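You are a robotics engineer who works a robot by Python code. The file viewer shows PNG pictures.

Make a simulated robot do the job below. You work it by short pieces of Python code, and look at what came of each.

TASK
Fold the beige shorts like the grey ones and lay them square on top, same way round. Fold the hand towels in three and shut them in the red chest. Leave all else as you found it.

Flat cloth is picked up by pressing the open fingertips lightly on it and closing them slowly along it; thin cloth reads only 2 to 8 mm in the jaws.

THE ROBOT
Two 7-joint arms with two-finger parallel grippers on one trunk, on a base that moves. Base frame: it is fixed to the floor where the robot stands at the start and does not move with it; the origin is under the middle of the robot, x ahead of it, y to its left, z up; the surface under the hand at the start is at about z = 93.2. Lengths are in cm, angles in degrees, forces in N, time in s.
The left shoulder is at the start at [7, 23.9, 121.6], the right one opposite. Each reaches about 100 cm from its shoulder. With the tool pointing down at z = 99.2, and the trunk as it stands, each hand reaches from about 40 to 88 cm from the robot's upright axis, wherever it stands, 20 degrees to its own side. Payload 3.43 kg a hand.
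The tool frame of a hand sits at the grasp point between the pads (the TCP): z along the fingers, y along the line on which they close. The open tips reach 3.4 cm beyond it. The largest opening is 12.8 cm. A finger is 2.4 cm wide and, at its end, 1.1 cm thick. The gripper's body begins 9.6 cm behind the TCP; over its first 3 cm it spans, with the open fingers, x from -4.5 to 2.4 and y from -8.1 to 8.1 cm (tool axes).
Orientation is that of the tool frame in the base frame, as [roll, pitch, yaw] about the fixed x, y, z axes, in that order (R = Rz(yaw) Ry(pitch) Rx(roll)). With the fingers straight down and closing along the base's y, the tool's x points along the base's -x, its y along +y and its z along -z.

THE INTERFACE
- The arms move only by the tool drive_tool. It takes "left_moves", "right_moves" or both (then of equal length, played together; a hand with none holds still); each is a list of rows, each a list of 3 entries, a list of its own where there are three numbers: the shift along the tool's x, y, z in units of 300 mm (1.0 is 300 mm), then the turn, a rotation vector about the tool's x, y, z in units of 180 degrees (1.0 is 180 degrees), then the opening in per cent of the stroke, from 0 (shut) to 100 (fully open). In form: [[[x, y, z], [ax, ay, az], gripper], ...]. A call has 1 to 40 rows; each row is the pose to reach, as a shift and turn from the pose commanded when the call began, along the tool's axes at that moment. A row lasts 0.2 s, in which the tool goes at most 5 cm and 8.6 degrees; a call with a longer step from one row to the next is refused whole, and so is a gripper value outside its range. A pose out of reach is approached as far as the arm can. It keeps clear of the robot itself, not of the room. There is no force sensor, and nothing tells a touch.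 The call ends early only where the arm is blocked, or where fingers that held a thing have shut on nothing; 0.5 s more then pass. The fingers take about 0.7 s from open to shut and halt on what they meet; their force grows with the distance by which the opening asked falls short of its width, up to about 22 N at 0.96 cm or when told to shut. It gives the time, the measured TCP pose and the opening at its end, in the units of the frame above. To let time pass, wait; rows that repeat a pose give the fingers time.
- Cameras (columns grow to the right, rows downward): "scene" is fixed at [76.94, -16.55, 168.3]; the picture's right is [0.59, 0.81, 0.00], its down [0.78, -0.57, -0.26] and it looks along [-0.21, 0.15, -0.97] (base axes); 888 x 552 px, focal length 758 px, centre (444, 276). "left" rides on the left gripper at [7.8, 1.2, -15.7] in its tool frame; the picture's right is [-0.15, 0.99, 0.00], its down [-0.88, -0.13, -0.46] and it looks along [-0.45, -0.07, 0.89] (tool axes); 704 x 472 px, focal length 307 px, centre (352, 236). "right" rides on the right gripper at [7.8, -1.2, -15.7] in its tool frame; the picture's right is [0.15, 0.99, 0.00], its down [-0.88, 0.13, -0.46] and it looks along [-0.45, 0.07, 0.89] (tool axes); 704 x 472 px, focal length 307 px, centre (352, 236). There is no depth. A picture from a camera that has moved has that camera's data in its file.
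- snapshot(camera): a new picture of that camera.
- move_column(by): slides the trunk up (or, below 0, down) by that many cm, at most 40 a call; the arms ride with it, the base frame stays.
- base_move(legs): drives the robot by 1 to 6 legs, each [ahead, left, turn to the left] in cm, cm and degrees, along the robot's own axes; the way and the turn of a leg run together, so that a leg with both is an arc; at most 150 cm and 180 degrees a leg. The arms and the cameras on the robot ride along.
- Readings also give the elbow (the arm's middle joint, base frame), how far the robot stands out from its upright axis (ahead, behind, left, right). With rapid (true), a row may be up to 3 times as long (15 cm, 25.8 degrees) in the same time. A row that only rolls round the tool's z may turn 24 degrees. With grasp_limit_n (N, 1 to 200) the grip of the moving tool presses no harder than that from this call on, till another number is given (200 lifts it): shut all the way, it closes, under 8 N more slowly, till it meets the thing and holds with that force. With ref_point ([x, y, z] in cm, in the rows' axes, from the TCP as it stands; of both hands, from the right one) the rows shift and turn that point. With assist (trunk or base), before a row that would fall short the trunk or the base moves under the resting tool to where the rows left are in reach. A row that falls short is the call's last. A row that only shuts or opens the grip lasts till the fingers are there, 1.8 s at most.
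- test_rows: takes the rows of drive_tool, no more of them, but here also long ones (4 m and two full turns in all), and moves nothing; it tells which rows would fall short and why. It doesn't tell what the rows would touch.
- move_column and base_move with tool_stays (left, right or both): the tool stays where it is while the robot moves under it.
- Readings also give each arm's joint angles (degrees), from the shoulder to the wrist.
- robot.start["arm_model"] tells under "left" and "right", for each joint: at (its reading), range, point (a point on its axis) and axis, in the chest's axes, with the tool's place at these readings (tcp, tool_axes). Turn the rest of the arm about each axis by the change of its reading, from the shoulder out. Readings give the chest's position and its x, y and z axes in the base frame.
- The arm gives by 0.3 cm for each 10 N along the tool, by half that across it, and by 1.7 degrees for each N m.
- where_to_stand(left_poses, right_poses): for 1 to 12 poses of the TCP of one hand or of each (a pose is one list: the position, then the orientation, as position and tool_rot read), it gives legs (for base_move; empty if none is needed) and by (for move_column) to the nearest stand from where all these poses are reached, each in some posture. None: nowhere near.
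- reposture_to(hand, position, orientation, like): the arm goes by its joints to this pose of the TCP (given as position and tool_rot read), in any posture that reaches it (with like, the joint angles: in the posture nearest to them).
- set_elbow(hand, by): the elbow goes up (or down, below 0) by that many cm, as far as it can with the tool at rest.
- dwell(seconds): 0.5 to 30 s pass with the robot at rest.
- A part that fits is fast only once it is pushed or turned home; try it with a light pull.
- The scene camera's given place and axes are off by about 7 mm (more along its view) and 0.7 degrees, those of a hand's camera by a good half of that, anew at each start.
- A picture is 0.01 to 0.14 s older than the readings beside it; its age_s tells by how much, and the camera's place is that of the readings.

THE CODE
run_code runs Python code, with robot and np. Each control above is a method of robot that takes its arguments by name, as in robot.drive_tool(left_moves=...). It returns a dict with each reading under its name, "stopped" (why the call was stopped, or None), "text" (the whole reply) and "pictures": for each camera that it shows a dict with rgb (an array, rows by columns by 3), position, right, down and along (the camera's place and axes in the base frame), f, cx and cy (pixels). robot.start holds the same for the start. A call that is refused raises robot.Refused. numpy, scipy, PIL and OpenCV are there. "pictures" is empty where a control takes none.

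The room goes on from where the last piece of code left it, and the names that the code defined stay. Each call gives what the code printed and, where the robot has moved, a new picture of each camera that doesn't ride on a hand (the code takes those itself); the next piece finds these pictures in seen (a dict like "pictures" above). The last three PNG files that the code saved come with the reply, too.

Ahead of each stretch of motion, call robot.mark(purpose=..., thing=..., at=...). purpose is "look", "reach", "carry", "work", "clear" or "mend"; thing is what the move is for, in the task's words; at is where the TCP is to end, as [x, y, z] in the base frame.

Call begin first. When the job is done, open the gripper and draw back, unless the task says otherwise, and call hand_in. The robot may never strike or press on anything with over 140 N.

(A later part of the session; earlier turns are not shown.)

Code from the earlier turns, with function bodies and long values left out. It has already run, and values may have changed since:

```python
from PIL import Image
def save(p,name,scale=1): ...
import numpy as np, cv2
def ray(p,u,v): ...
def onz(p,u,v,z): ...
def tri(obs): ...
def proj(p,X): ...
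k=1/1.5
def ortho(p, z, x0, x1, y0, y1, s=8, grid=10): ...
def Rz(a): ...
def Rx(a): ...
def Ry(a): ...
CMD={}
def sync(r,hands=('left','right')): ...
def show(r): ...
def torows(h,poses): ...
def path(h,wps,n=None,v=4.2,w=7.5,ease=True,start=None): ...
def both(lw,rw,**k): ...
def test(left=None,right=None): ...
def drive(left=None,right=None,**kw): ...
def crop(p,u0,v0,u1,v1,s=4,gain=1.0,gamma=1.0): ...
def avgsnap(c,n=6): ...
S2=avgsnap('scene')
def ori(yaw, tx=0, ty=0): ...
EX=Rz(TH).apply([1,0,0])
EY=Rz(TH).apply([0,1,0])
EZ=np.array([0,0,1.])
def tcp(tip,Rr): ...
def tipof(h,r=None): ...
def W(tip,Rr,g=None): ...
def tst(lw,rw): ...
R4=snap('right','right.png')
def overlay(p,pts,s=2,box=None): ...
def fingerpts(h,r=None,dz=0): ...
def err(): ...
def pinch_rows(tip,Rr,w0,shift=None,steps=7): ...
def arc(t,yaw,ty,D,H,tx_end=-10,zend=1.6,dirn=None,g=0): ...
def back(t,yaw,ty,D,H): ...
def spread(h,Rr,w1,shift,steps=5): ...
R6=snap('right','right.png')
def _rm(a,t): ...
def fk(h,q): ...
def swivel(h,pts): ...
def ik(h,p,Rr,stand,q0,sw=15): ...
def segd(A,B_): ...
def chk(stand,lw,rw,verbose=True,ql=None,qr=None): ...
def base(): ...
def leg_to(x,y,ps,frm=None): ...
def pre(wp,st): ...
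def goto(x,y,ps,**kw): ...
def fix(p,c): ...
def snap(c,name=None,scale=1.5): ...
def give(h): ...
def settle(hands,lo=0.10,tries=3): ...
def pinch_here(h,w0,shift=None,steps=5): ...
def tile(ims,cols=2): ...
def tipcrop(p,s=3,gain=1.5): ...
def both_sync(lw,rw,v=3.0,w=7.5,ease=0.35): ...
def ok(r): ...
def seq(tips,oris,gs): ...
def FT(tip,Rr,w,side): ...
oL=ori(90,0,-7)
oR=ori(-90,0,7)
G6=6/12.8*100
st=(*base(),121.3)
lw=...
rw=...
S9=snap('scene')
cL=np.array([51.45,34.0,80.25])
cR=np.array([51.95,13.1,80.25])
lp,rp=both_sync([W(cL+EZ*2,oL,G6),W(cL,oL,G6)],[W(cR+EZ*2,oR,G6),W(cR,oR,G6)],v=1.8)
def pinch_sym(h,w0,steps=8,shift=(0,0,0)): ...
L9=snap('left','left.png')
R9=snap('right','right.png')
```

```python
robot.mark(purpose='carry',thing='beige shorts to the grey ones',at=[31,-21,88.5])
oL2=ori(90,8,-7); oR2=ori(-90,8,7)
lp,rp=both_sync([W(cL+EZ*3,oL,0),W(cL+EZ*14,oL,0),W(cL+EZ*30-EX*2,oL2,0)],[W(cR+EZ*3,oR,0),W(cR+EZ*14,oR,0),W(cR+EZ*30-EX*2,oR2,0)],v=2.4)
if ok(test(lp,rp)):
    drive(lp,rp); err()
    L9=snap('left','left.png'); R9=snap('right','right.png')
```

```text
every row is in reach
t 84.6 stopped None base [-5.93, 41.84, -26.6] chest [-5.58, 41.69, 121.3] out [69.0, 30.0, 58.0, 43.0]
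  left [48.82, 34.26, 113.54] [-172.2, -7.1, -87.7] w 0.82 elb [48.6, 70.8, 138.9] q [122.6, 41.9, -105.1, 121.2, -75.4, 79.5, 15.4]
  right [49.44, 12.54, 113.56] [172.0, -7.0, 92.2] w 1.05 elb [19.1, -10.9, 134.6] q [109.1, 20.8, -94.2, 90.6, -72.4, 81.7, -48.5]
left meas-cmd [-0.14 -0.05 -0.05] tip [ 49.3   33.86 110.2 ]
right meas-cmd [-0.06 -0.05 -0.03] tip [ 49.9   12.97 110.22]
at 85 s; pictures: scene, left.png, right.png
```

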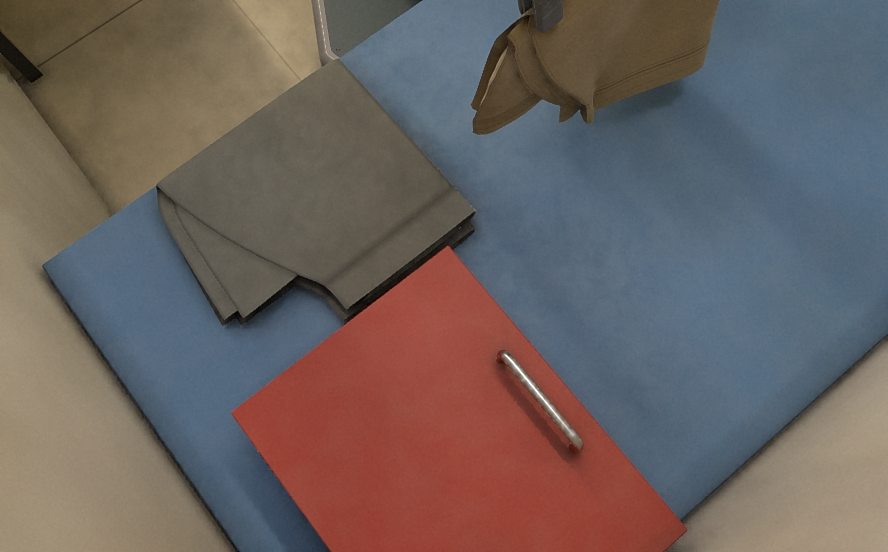

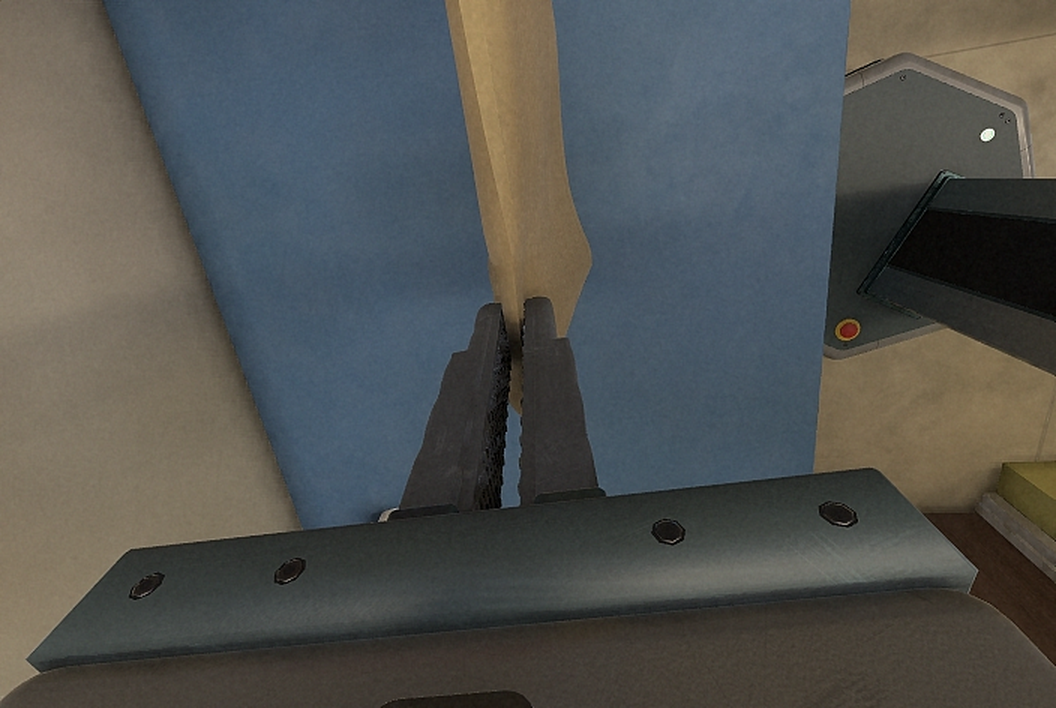

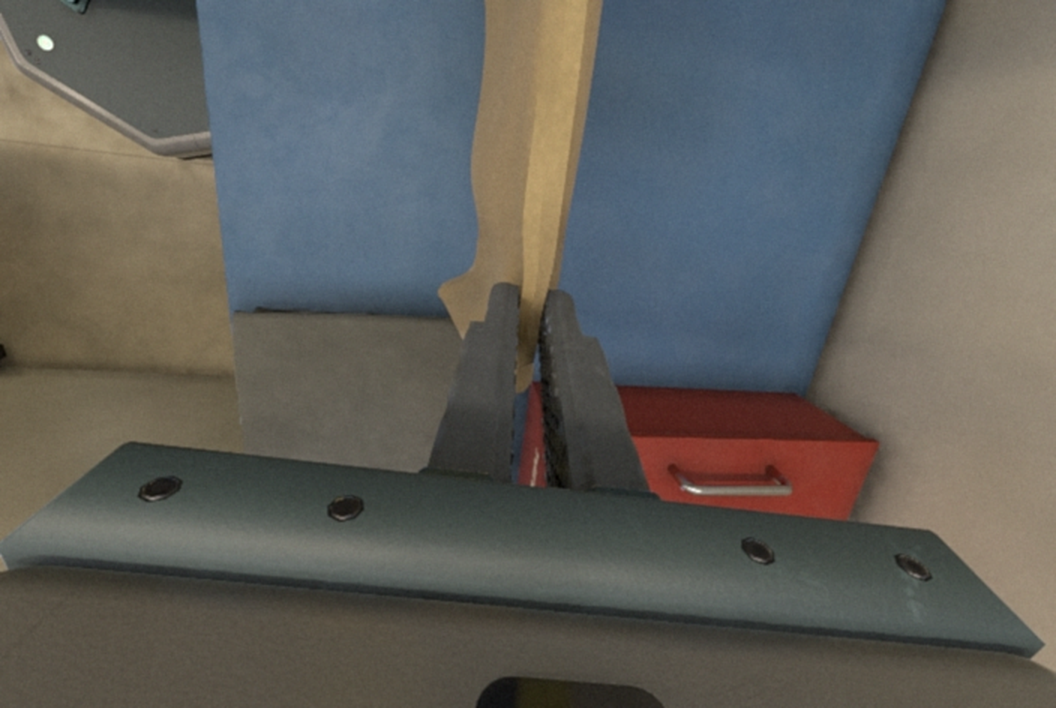

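```python
print('grey near-left',onz(fix(R4,'right'),335*k,386*k,83.3))
E2=Rz(2.7).apply([1,0,0]); N2=Rz(2.7).apply([0,1,0])
eL=np.array([30.2,-0.15,0]); eR=eL-N2*20.9
def lay(e,yaw,ty,spec): return [W(e+E2*s+EZ*z,ori(yaw,tx,ty),0) for s,z,tx in spec]
A=[(25.6,110.0,18)]
B=[(25.2,108.2,18),(17.5,101.0,20),(7.8,91.4,23),(0,85.3,25)]
lp,rp=both_sync(lay(eL,90,-7,A),lay(eR,-90,7,A),v=3.0,ease=0.8)
save_cmd={h:list(CMD[h]) for h in CMD}
CMD['left'],CMD['right']=list(lp[-1]),list(rp[-1])
lp2,rp2=both_sync(lay(eL,90,-7,B),lay(eR,-90,7,B),v=2.2)
CMD.update(save_cmd); print(len(lp),len(lp2))
if ok(test(lp+lp2,rp+rp2)):
    drive(lp,rp); err()
    L9=snap('left','left.png'); R9=snap('right','right.png')
```

```text
grey near-left [27.13  2.5  83.3 ]
13 19
every row is in reach
t 91.3 stopped None base [-5.93, 41.84, -26.6] chest [-5.56, 41.39, 121.35] out [88.0, 30.0, 30.0, 49.0]
  left [54.59, 1.16, 113.1] [-162.2, -6.9, -87.9] w 0.82 elb [44.0, 37.8, 137.0] q [112.7, -2.8, -105.5, 65.3, -81.1, 79.6, 6.1]
  right [55.59, -20.54, 113.11] [162.1, -7.2, 92.4] w 1.05 elb [15.5, -16.0, 129.6] q [102.3, 29.5, -91.6, 48.7, -75.3, 83.5, -97.9]
left meas-cmd [-0.12 -0.25 -0.11] tip [ 55.64   0.81 109.89]
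right meas-cmd [-0.13 -0.28 -0.1 ] tip [ 56.62 -20.09 109.9 ]
at 92 s; pictures: scene, left.png, right.png
```

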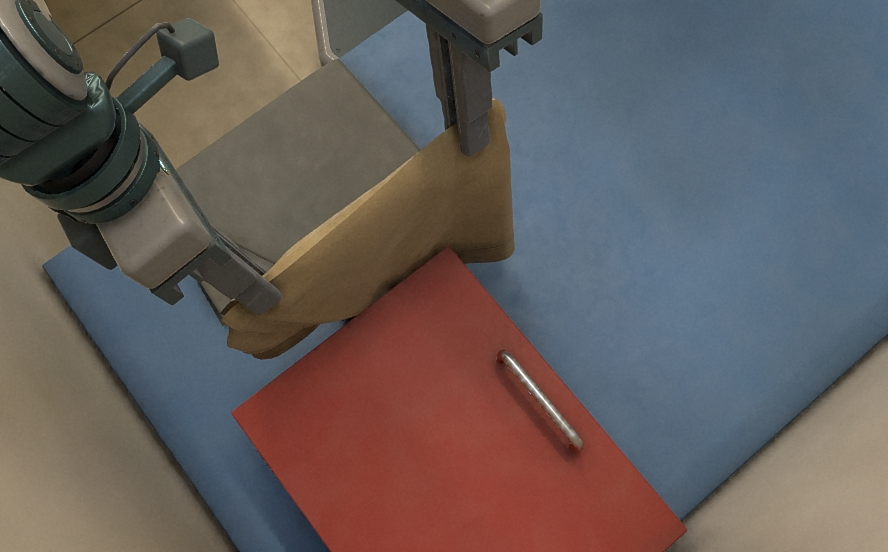

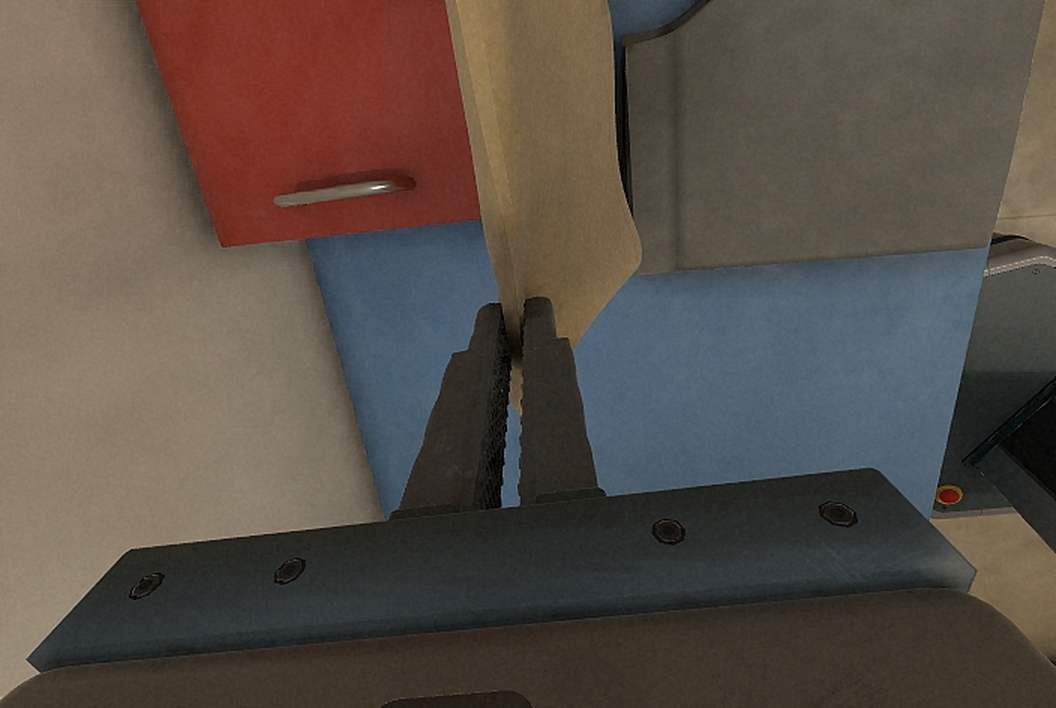

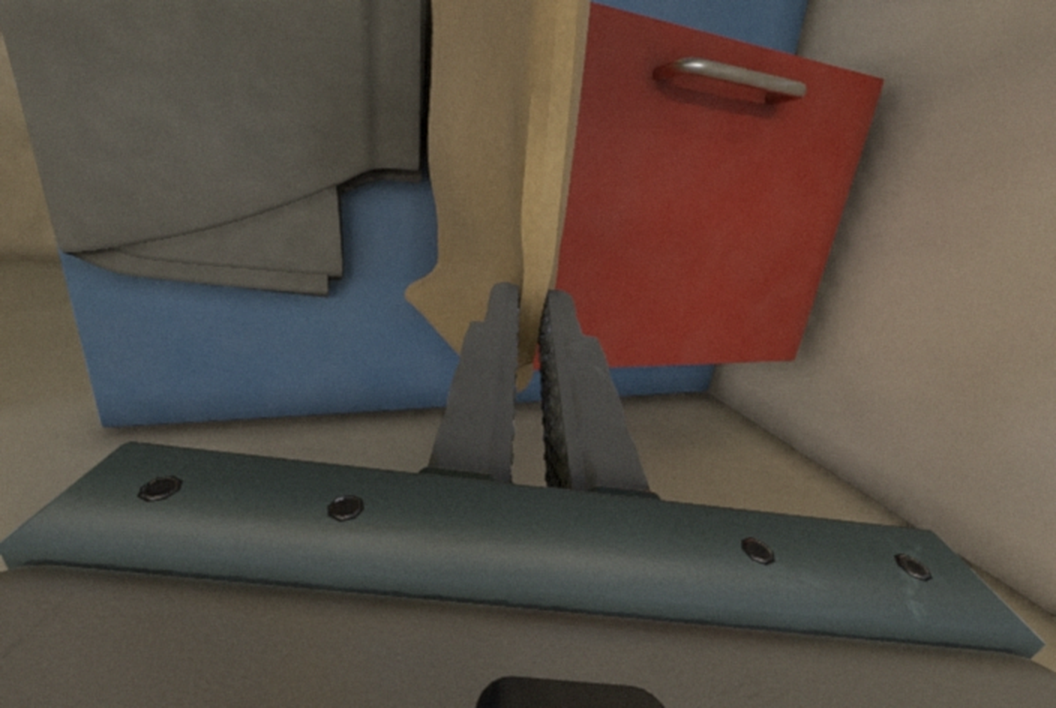

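```python
S9=snap('scene')
for z in (92,93,94):
    print(z,'R hem',[onz(R9,u*k,v*k,z)[:2] for u,v in [(430,5),(430,150),(437,250),(405,293)]],'L hem',[onz(L9,u*k,v*k,z)[:2] for u,v in [(608,5),(617,160),(641,258)]])
for z in (85,86): print(z,'waist corner',onz(S9,513,256,z),onz(S9,465,263,z))
print('grey',[onz(L9,u*k,v*k,83.6)[:2] for u,v in [(640,275),(990,247),(625,45)]],[onz(R9,u*k,v*k,83.4)[:2] for u,v in [(62,251),(420,169),(342,275),(328,293)]])
crop(S9,180,80,540,380,3.5,1.5).save('a.png')
```

```text
92 R hem [array([53.45, -4.65]), array([ 54.1 , -13.31]), array([ 55.17, -20.35]), array([ 52.96, -23.94])] L hem [array([ 54.46, -15.37]), array([53.92, -5.99]), array([52.13,  1.07])]
93 R hem [array([53.34, -4.93]), array([ 53.98, -13.36]), array([ 55.01, -20.21]), array([ 52.86, -23.69])] L hem [array([ 54.3, -15.1]), array([53.77, -5.97]), array([52.03,  0.89])]
94 R hem [array([53.23, -5.22]), array([ 53.85, -13.41]), array([ 54.86, -20.06]), array([ 52.76, -23.45])] L hem [array([ 54.14, -14.82]), array([53.62, -5.96]), array([51.93,  0.72])]
85 waist corner [61.53  4.49 85.  ] [58.96 -0.45 85.  ]
86 waist corner [61.72  4.23 86.  ] [59.18 -0.65 86.  ]
grey [array([53.01,  4.18]), array([27.14,  2.19]), array([ 54.47, -14.75])] [array([ 28.19, -24.54]), array([ 54.45, -14.61]), array([ 48.1 , -24.73]), array([ 46.92, -26.51])]
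at 92 s; pictures: a.png
```

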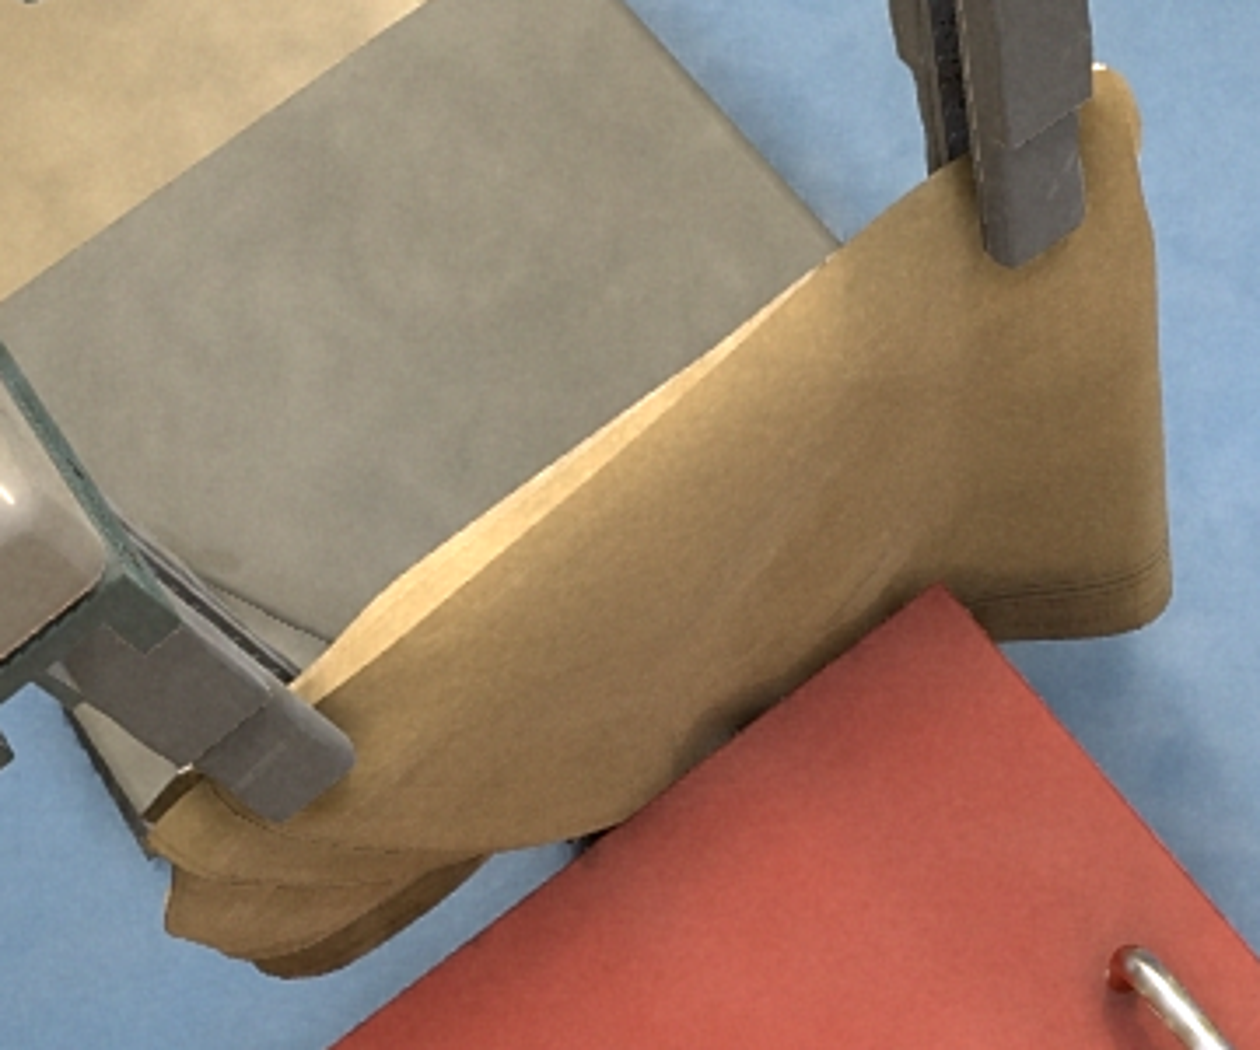

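```python
eL=np.array([29.9,-0.45,0]); eR=eL-N2*20.9
B=[(23.7,105.8,18),(20.6,101.2,19),(15.4,98.5,21),(7.5,91.6,23),(0,85.4,25)]
lp,rp=both_sync(lay(eL,90,-7,B),lay(eR,-90,7,B),v=2.0); print(len(lp))
if ok(test(lp,rp)):
    drive(lp,rp); err()
    L9=snap('left','left.png'); R9=snap('right','right.png')
```

```text
21
every row is in reach
t 97.2 stopped None base [-5.93, 41.84, -26.6] chest [-5.82, 41.34, 121.19] out [64.0, 30.0, 31.0, 71.0]
  left [28.35, -0.28, 88.34] [-154.9, -7.1, -87.7] w 0.82 elb [37.7, 26.7, 122.6] q [93.8, -20.7, -111.5, 89.4, -108.0, 82.5, 54.9]
  right [29.35, -21.91, 88.34] [155.1, -7.1, 92.5] w 1.05 elb [-13.2, -25.5, 119.0] q [84.3, 71.4, -100.6, 104.3, -90.4, 49.6, -86.2]
left meas-cmd [-0.1  -0.15 -0.12] tip [29.81 -0.6  85.28]
right meas-cmd [-0.11 -0.15 -0.12] tip [ 30.76 -21.47  85.28]
at 97 s; pictures: scene, left.png, right.png
```

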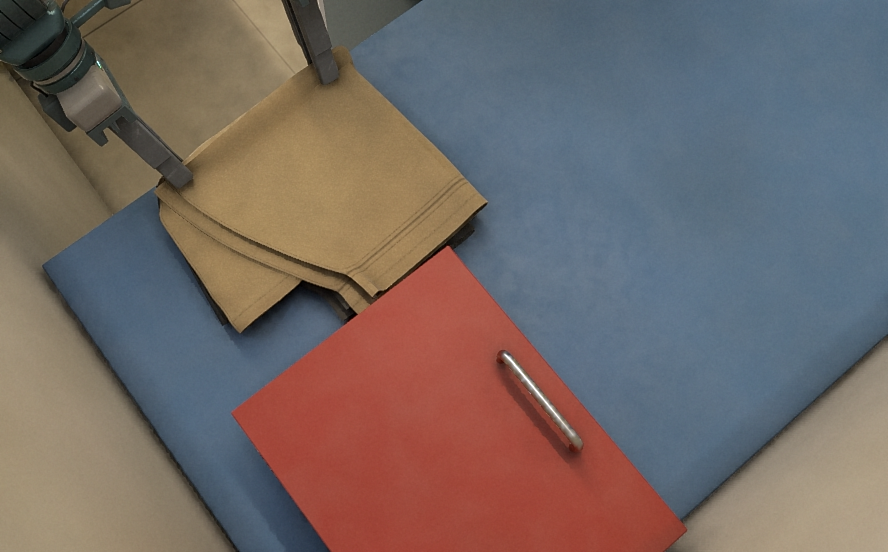

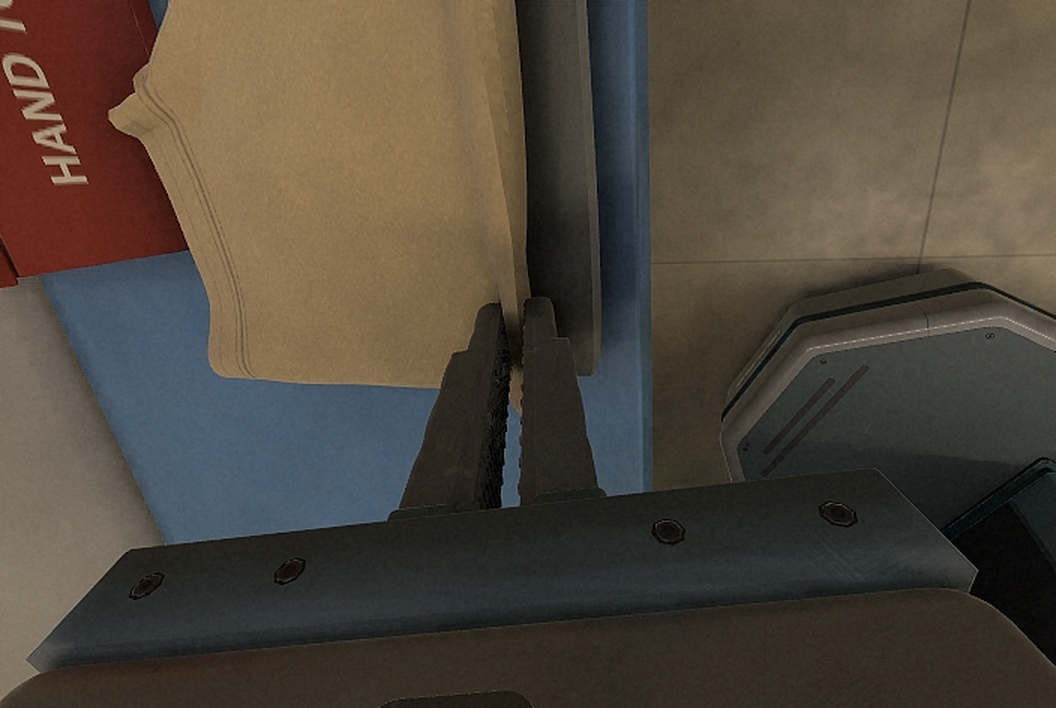

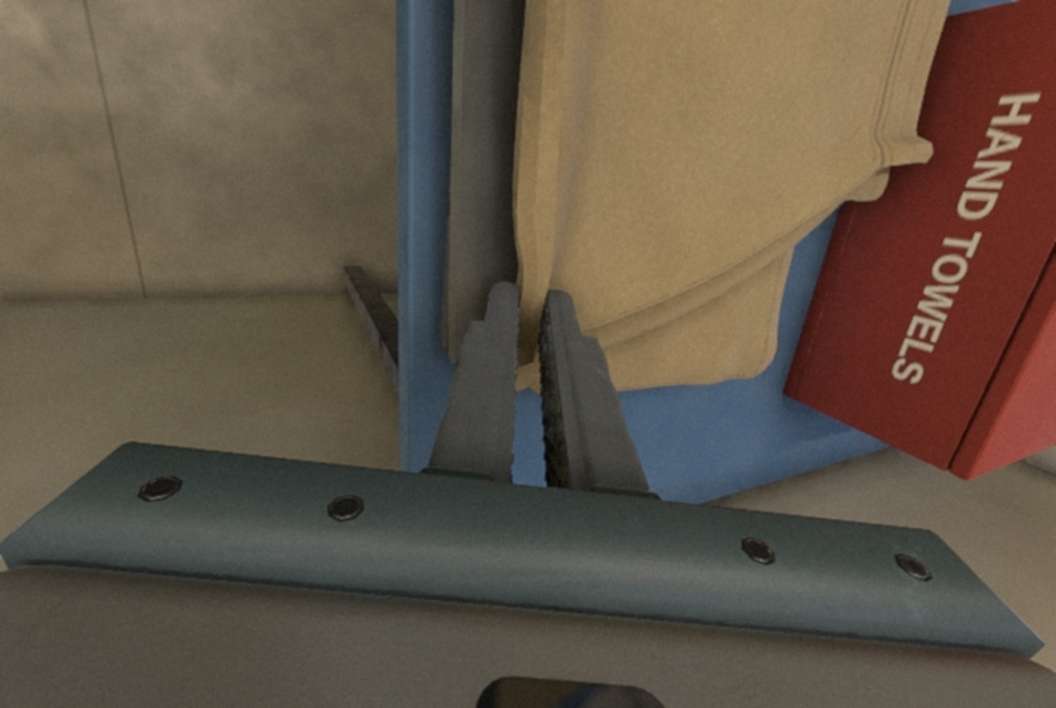

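```python
S9=snap('scene')
a=ortho(S2,83.5,20,62,-32,12,s=18,grid=5); b=ortho(S9,84.6,20,62,-32,12,s=18,grid=5)
tile([a,b]).save('a.png'); Image.blend(a,b,0.5).save('b.png')
```

```text
at 97 s; pictures: a.png, b.png
```

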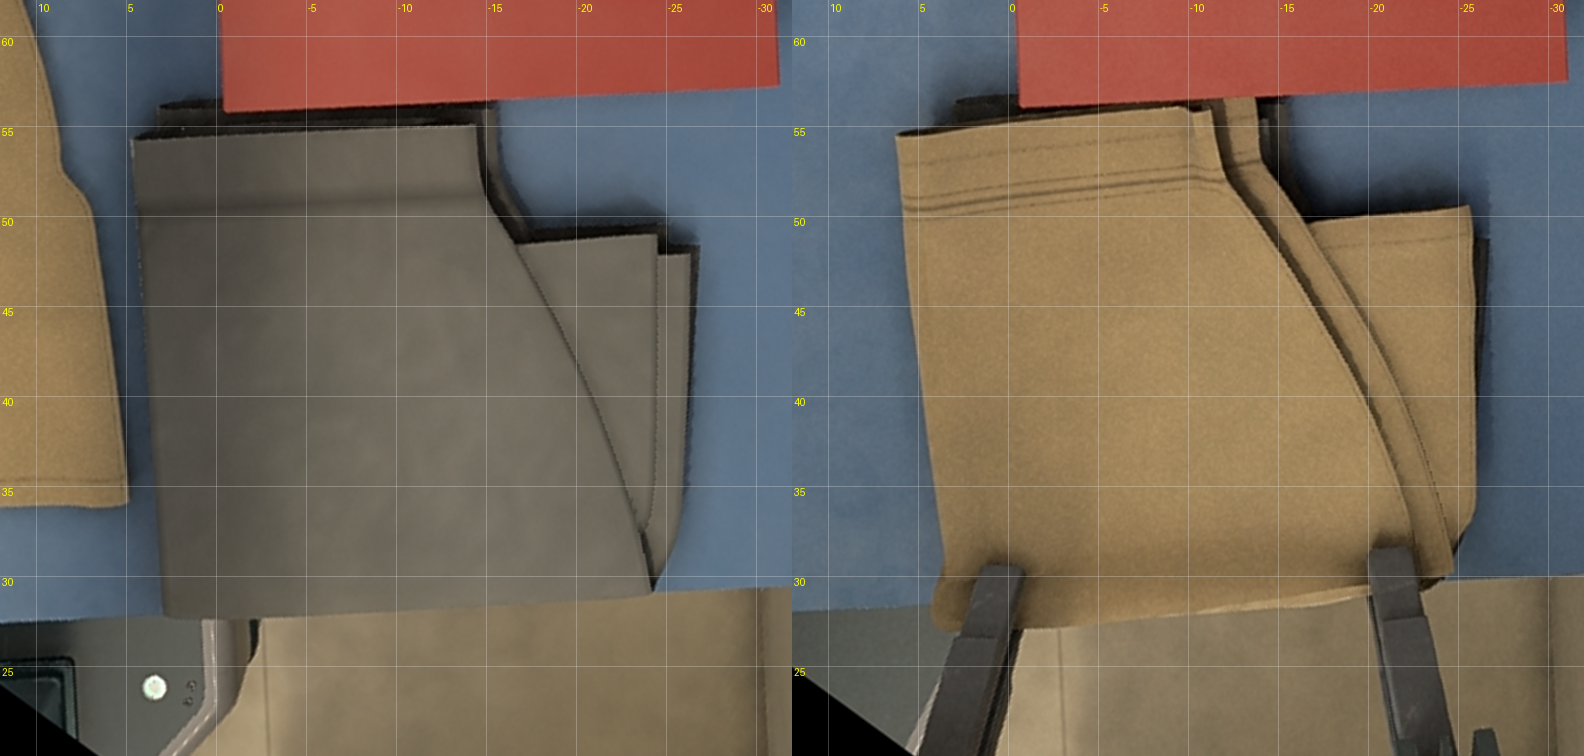

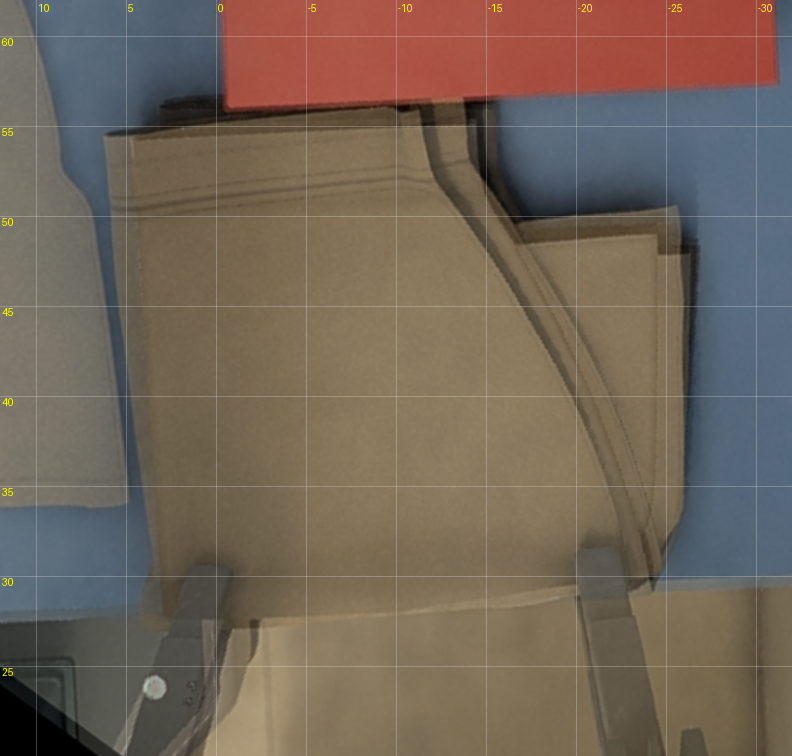

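```python
robot.mark(purpose='carry',thing='beige shorts square on the grey ones',at=[28.2,-22,88.4])
oL3=ori(90,25,-7); oR3=ori(-90,25,7)
aL=eL+[-0.1,-0.3,85.4]; aR=eR+[-1.2,-0.3,85.4]
lp=[W(aL,oL3,0)]*2; rp=[W((eR+[0,0,85.4]+aR)/2,oR3,0),W(aR,oR3,0)]
drive(lp,rp)
robot.mark(purpose='clear',thing='beige shorts',at=[25,-21,96])
# far finger: left tool -y side is +x? work it out
sL=int(np.sign(oL3.apply([0,1,0])[0])); sR=int(np.sign(oR3.apply([0,1,0])[0]))
def rel(a,Rr,s):
    f=a+Rr.apply([0,s*0.45,0])
    return [FT(f+[0,0,0.3],Rr,2.0,s),FT(f+[0,0,0.7],Rr,3.5,s),FT(f+[-0.2,0,0.9],Rr,5,s),FT(f+[-1.5,0,0.8],Rr,5,s),FT(f+[-3.2,0,0.7],Rr,5,s),FT(f+[-4.4,0,1.2],Rr,5,s),FT(f+[-4.8,0,3.2],Rr,5,s),FT(f+[-4.4,0,6],Rr,5,s),FT(f+[-3.5,0,8],Rr,5,s)]
lp,rp=rel(aL,oL3,sL),rel(aR,oR3,sR)
if ok(test(lp,rp)):
    drive(lp,rp)
    L9=snap('left','left.png'); R9=snap('right','right.png'); S9=snap('scene')
    b=ortho(S9,84.6,20,62,-32,12,s=18,grid=5); tile([a,b]).save('a.png')
```

```text
t 98.6 stopped None base [-5.93, 41.84, -26.6] chest [-5.82, 41.36, 121.51] out [63.0, 30.0, 31.0, 72.0]
  left [28.21, -0.5, 88.32] [-155.0, -7.0, -87.7] w 0.82 elb [37.8, 26.7, 121.9] q [92.3, -20.7, -110.7, 88.7, -109.2, 83.7, 54.2]
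  right [28.14, -22.21, 88.32] [155.1, -7.2, 92.6] w 1.05 elb [-14.4, -25.4, 119.3] q [83.8, 72.9, -100.6, 105.0, -90.3, 49.2, -87.2]
every row is in reach
t 101.7 stopped None base [-5.93, 41.84, -26.6] chest [-5.89, 41.34, 121.37] out [59.0, 30.0, 31.0, 74.0]
  left [22.94, -0.68, 95.47] [-155.0, -7.0, -87.7] w 4.95 elb [36.6, 25.8, 119.8] q [88.1, -22.4, -95.5, 91.6, -112.5, 101.2, 53.3]
  right [22.78, -22.15, 95.47] [154.9, -7.1, 92.6] w 5.03 elb [-20.9, -24.4, 120.9] q [89.5, 81.9, -96.5, 113.1, -86.7, 58.2, -88.1]
at 102 s; pictures: scene, left.png, right.png, a.png
```

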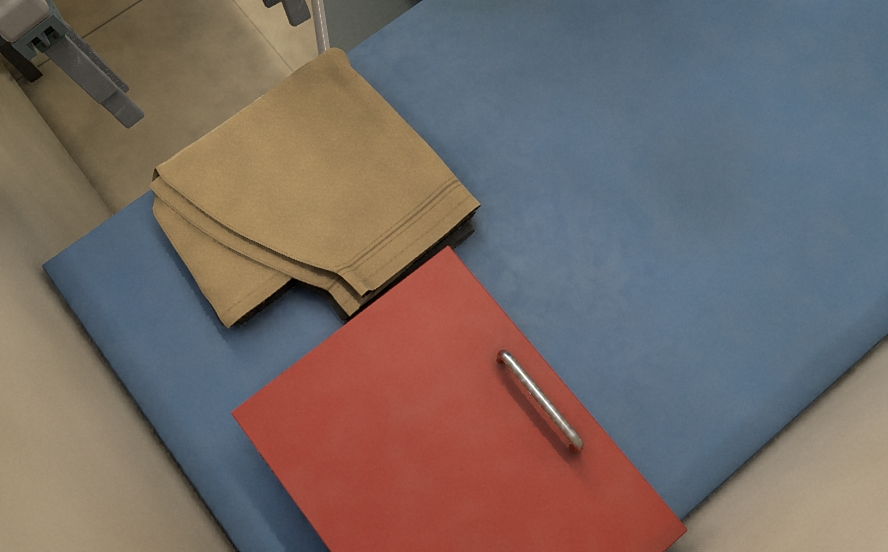

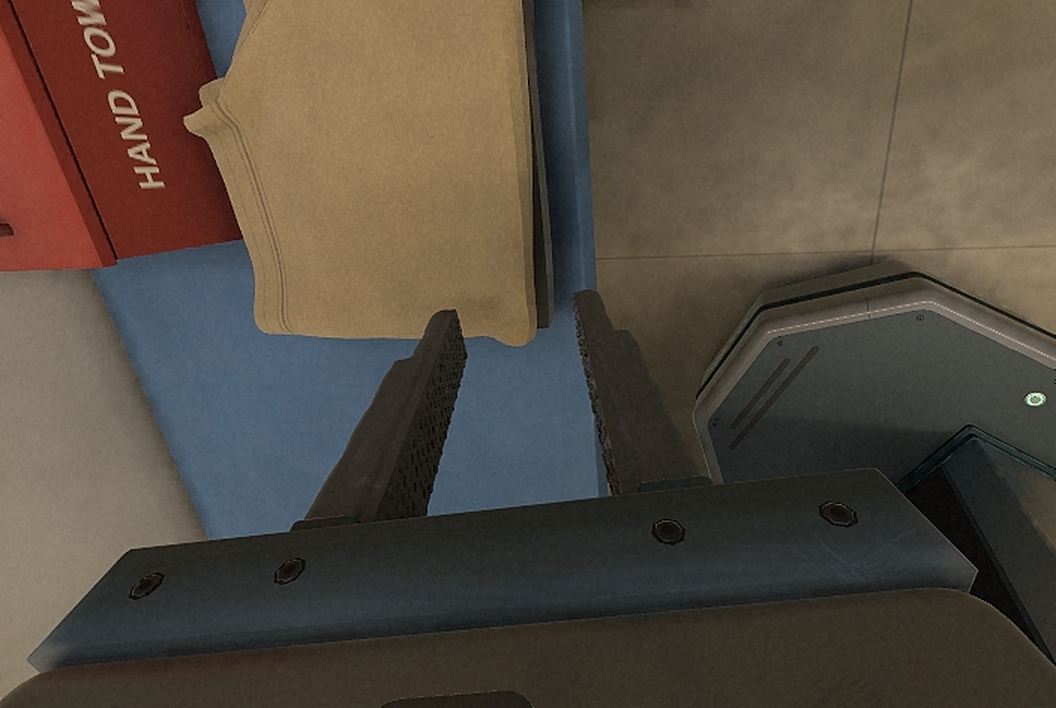

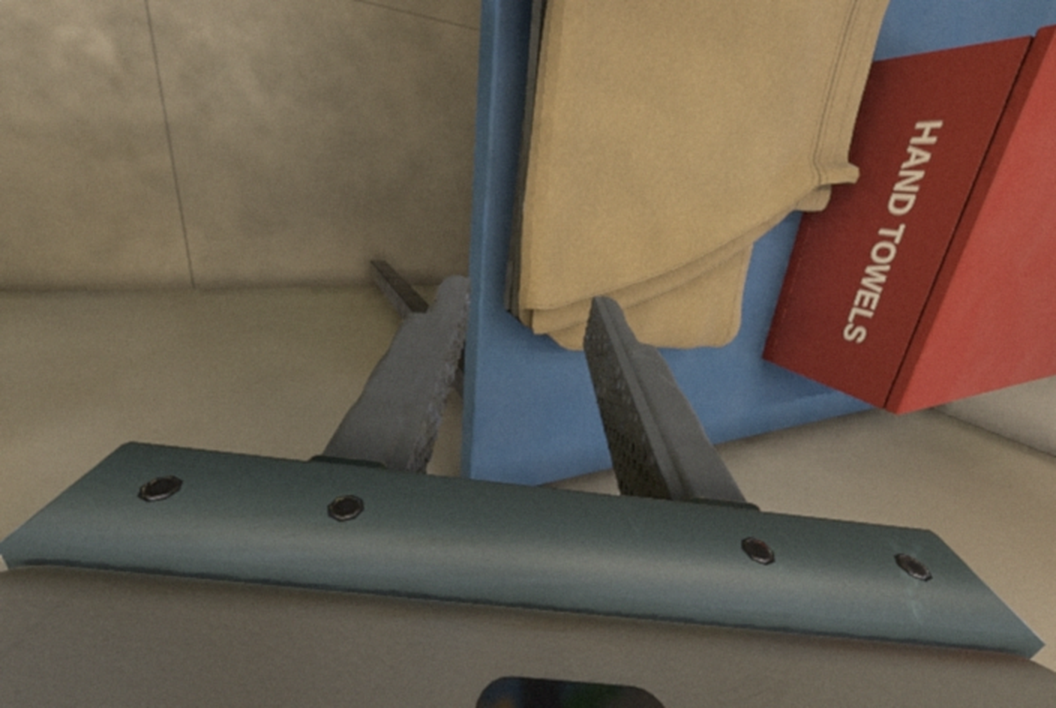

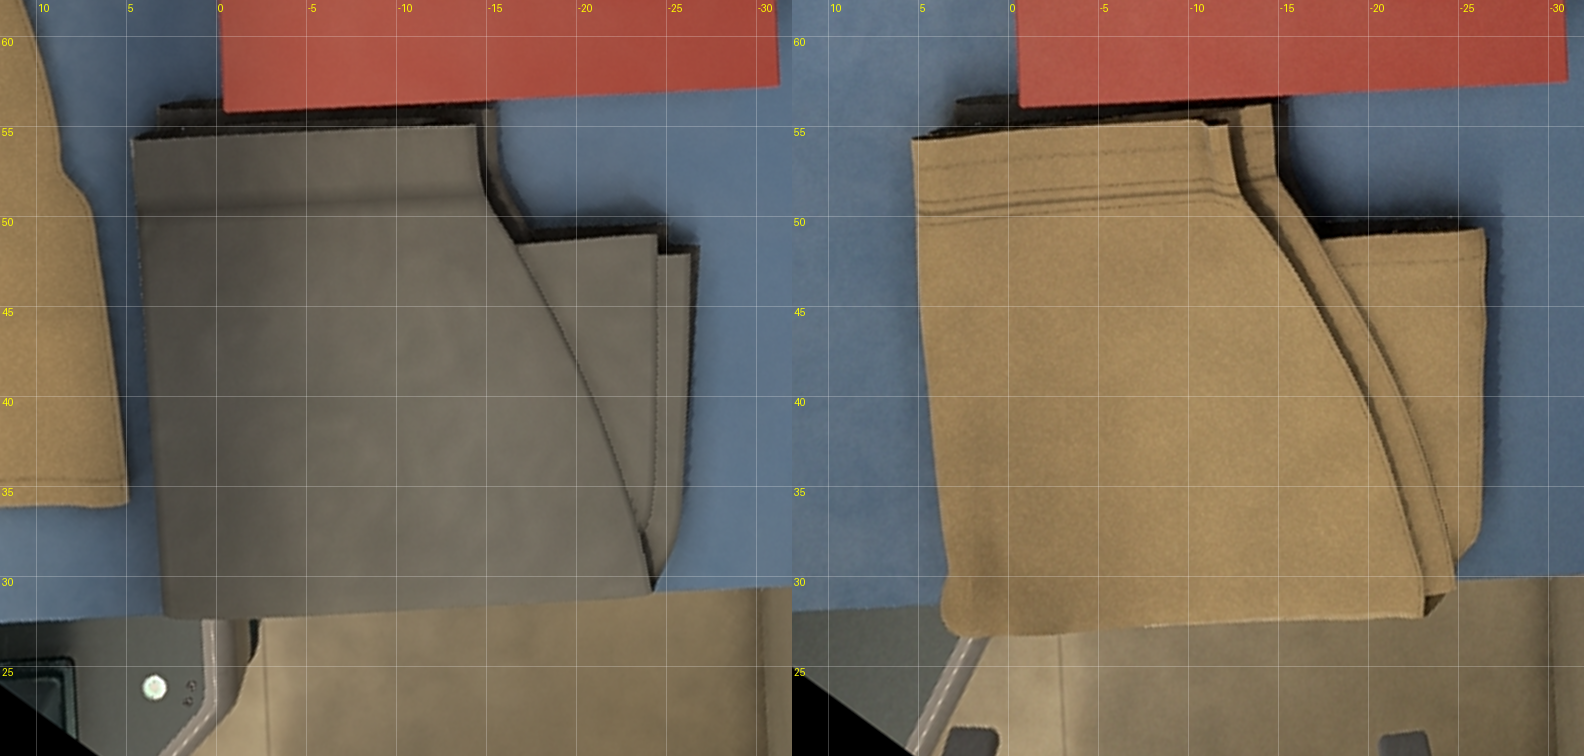

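```python
print('lid corners',[onz(S2,u,v,93.2) for u,v in [(449,246.5),(232,413),(687,530.5)]])
print('posts',onz(S2,500,358,93.2),onz(S2,574,451,93.2))
print('hinge corner',tri([(R9,895*k,412*k),(S2,232,413)]))
print('near-left lid',tri([(L9,105*k,268*k),(S2,449,246.5)]))
crop(S2,480,335,600,465,8,1.3).save('a.png')
HG=np.array([76.7,-28.6,92.2]); HA,HB=24.0,3.8
def lidpt(th,a,b,dx=0):
    t=np.radians(th); return HG+EX*dx+EY*(a*np.cos(t)-b*np.sin(t))+EZ*(a*np.sin(t)+b*np.cos(t))
def hook(th,s,gap=0.0,lean=None,tx=25):
    lean=52-49*min(th,97)/97 if lean is None else lean; l=np.radians(lean)
    d=-EY*np.sin(l)-EZ*np.cos(l); m=-EY*np.cos(l)+EZ*np.sin(l)
    T=lidpt(th,HA,HB)-m*(0.55+1.1+gap)+d*s+EX*s*np.tan(np.radians(tx))
    return FT(T,ori(0,tx,-lean),12.8,-1)
rw=[hook(0,-5,0.3),hook(0,1.5,0.3),hook(30,2),hook(60,2.3),hook(80,2.5),hook(97,2.5),hook(97,-5)]
for st in [(-2,24,-12,121.3),(-2,22,-5,121.3)]:
    print(st); chk(st,None,rw,qr=[95,15,-100,60,-80,90,-120])
```

```text
lid corners [array([58.32, -2.32, 93.2 ]), array([ 59.56, -29.53,  93.2 ]), array([94.08, -0.76, 93.2 ])]
posts [70.7  -5.09 93.2 ] [82.11 -4.79 93.2 ]
hinge corner (array([ 59.52, -29.69,  93.22]), [0.17, 0.17])
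near-left lid (array([58.25, -2.42, 92.87]), [0.16, 0.16])
(-2, 24, -12, 121.3)
R e0.0 q[  88   -5 -111   68 -132  100 -129] elb[ 42.  -3. 119.] 
R e0.0 q[  83   -3 -111   60 -138   93 -134] elb[ 42.  -5. 115.] 
R e0.0 q[  97    9 -104   72 -122   89 -138] elb[ 40. -13. 126.] 
R e0.0 q[ 106   21 -103   69 -105   79 -150] elb[ 36. -21. 132.] 
R e0.0 q[ 109   26 -106   59  -90   72 -163] elb[ 33. -24. 134.] 
R e2.3 q[ 104   32  -96   55  -90   73 -169] elb[ 31. -28. 131.] 
R e1.8 q[ 109   34  -91   57  -90   82 -169] elb[ 30. -29. 134.] 
(-2, 22, -5, 121.3)
R e0.0 q[  89    2 -111   74 -130  103 -125] elb[ 45.  -5. 119.] 
R e0.0 q[  84    5 -110   68 -137   97 -130] elb[ 45.  -7. 116.] 
R e0.0 q[  97   17 -104   79 -122   92 -133] elb[ 43. -16. 126.] 
R e0.0 q[ 108   30 -105   78 -105   81 -144] elb[ 38. -24. 133.] 
R e0.0 q[ 112   36 -109   70  -92   73 -156] elb[ 34. -28. 134.] 
R e0.3 q[ 106   41  -96   59  -90   76 -169] elb[ 33. -31. 131.] 
R e0.0 q[ 119   42 -109   63  -79   77 -169] elb[ 30. -31. 137.]
at 102 s; pictures: a.png
```

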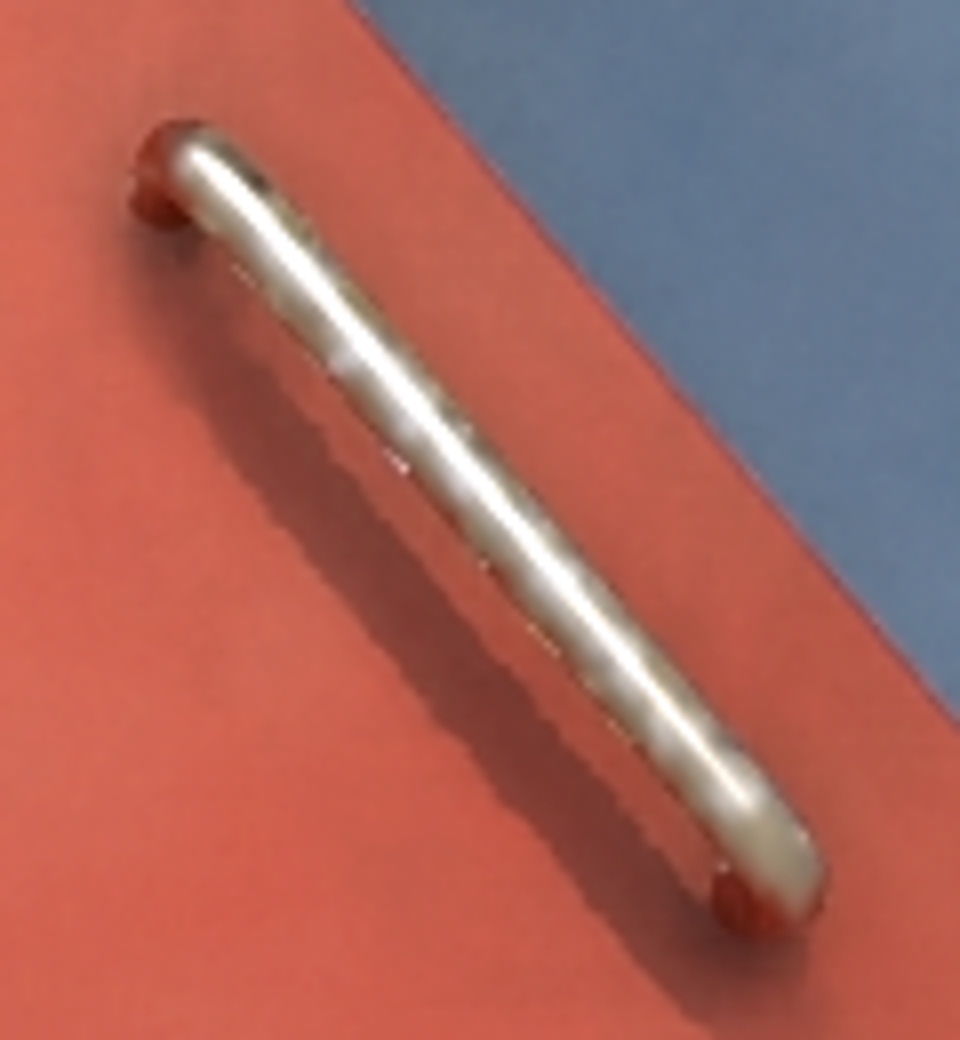

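```python
def hook(th,s,gap=0.0,lean=None,tx=25):
    lean=52-49*min(th,97)/97 if lean is None else lean; l=np.radians(lean)
    d=-EY*np.sin(l)-EZ*np.cos(l); m=-EY*np.cos(l)+EZ*np.sin(l)
    T=lidpt(th,HA,HB)-m*(0.55+1.1+gap)+d*s+EX*s*np.tan(np.radians(tx))
    return FT(T,ori(180,tx,-lean),12.8,+1)
rw=[hook(0,-5,0.3),hook(0,1.5,0.3),hook(30,2),hook(60,2.3),hook(80,2.5),hook(97,2.5),hook(97,-5)]
for st in [(-2,24,-12,121.3),(-1,28,-15,121.3),(-1,30,-18,121.3)]:
    print(st); chk(st,None,rw,qr=[95,15,-100,60,-80,90,20])
```

```text
(-2, 24, -12, 121.3)
R e0.0 q[  89   -6 -113   68 -130   98   52] elb[ 42.  -3. 120.] 
R e0.0 q[  83   -3 -111   60 -137   93   46] elb[ 42.  -4. 115.] 
R e0.0 q[  97    9 -104   72 -122   89   42] elb[ 40. -13. 126.] 
R e0.0 q[ 106   21 -103   69 -105   79   30] elb[ 36. -21. 132.] 
R e0.0 q[ 109   26 -106   59  -90   72   17] elb[ 33. -24. 134.] 
R e0.0 q[ 108   27 -108   44  -76   71    0] elb[ 33. -25. 133.] 
R e0.0 q[ 116   30 -110   50  -73   75    3] elb[ 30. -27. 138.] 
(-1, 28, -15, 121.3)
R e0.0 q[  88   -3 -111   71 -134   99   50] elb[ 42.  -2. 119.] 
R e0.0 q[  83   -2 -111   63 -139   91   45] elb[ 41.  -4. 115.] 
R e0.0 q[  97   10 -104   72 -123   87   40] elb[ 39. -12. 126.] 
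R e0.0 q[ 106   20 -103   67 -104   77   26] elb[ 35. -19. 132.] 
R e0.0 q[ 108   24 -105   54  -88   71   11] elb[ 33. -21. 133.] 
R e0.0 q[ 106   23 -107   34  -72   72   -9] elb[ 34. -20. 132.] 
R e0.0 q[ 114   27 -110   41  -70   76   -5] elb[ 30. -22. 137.] 
(-1, 30, -18, 121.3)
R e0.0 q[  88   -5 -111   69 -135   97   47] elb[ 40.  -1. 119.] 
R e0.0 q[  83   -4 -111   60 -140   89   43] elb[ 40.  -2. 115.] 
R e0.0 q[  96    7 -104   69 -123   84   37] elb[ 38. -10. 126.] 
R e0.0 q[ 105   17 -102   62 -103   75   22] elb[ 34. -16. 132.] 
R e0.0 q[ 107   19 -104   46  -86   71    5] elb[ 32. -18. 133.] 
R e0.3 q[102  11 -94  10 -79  77 -22] elb[ 36. -12. 130.] 
R e0.0 q[ 111   19 -107   28  -69   79  -13] elb[ 31. -17. 136.]
at 102 s; pictures: none, as the robot has not moved
```

```python
st=(-2,26,-13)
h0=hook(0,-6,0.3); h0=(h0[0]+EZ*2.5,h0[1],100)
pr=pre(h0,st); pl=pre(((46,42,106),ori(50),60),st); print(pl[0],pr[0])
lp,rp=both_sync([((33,18,103),ori(72,12,-3),50),pl],[((42,-10,103),ori(-130,22,-10),70),pr],v=4.2)
print(len(lp))
if ok(test(lp,rp)):
    robot.mark(purpose='reach',thing='handle of the red chest',at=h0[0].tolist())
    r=drive(lp,rp)
    if not r['stopped']:
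        goto(*st)
        R10=snap('right','right.png',2); S10=snap('scene')
```

```text
[ 44.49  46.1  106.  ] [60.62  6.69 97.51]
17
every row is in reach
t 106.9 stopped None base [-5.93, 41.84, -26.6] chest [-5.52, 41.81, 121.15] out [80.0, 30.0, 66.0, 30.0]
  left [44.41, 46.07, 105.99] [179.9, 0.0, -141.3] w 7.64 elb [49.5, 78.8, 123.6] q [93.6, 56.4, -77.6, 134.0, -77.9, 99.7, -36.1]
  right [60.58, 6.47, 97.57] [125.5, -15.3, 8.8] w 12.79 elb [30.0, 3.0, 121.4] q [91.8, -2.8, -109.8, 74.0, -130.3, 101.9, 51.2]
t 109.2 stopped None base [-2.19, 26.04, -12.9] chest [-1.73, 26.05, 121.15] out [80.0, 30.0, 66.0, 30.0]
  left [45.84, 41.71, 105.97] [179.9, 0.0, -127.9] w 7.64 elb [43.2, 74.7, 123.6] q [93.6, 56.3, -77.6, 134.0, -77.9, 99.7, -36.0]
  right [70.73, 7.01, 97.54] [125.4, -15.3, 22.2] w 12.79 elb [41.9, -3.5, 121.4] q [91.7, -2.8, -109.8, 74.0, -130.3, 101.9, 51.2]
at 109 s; pictures: scene, right.png
```

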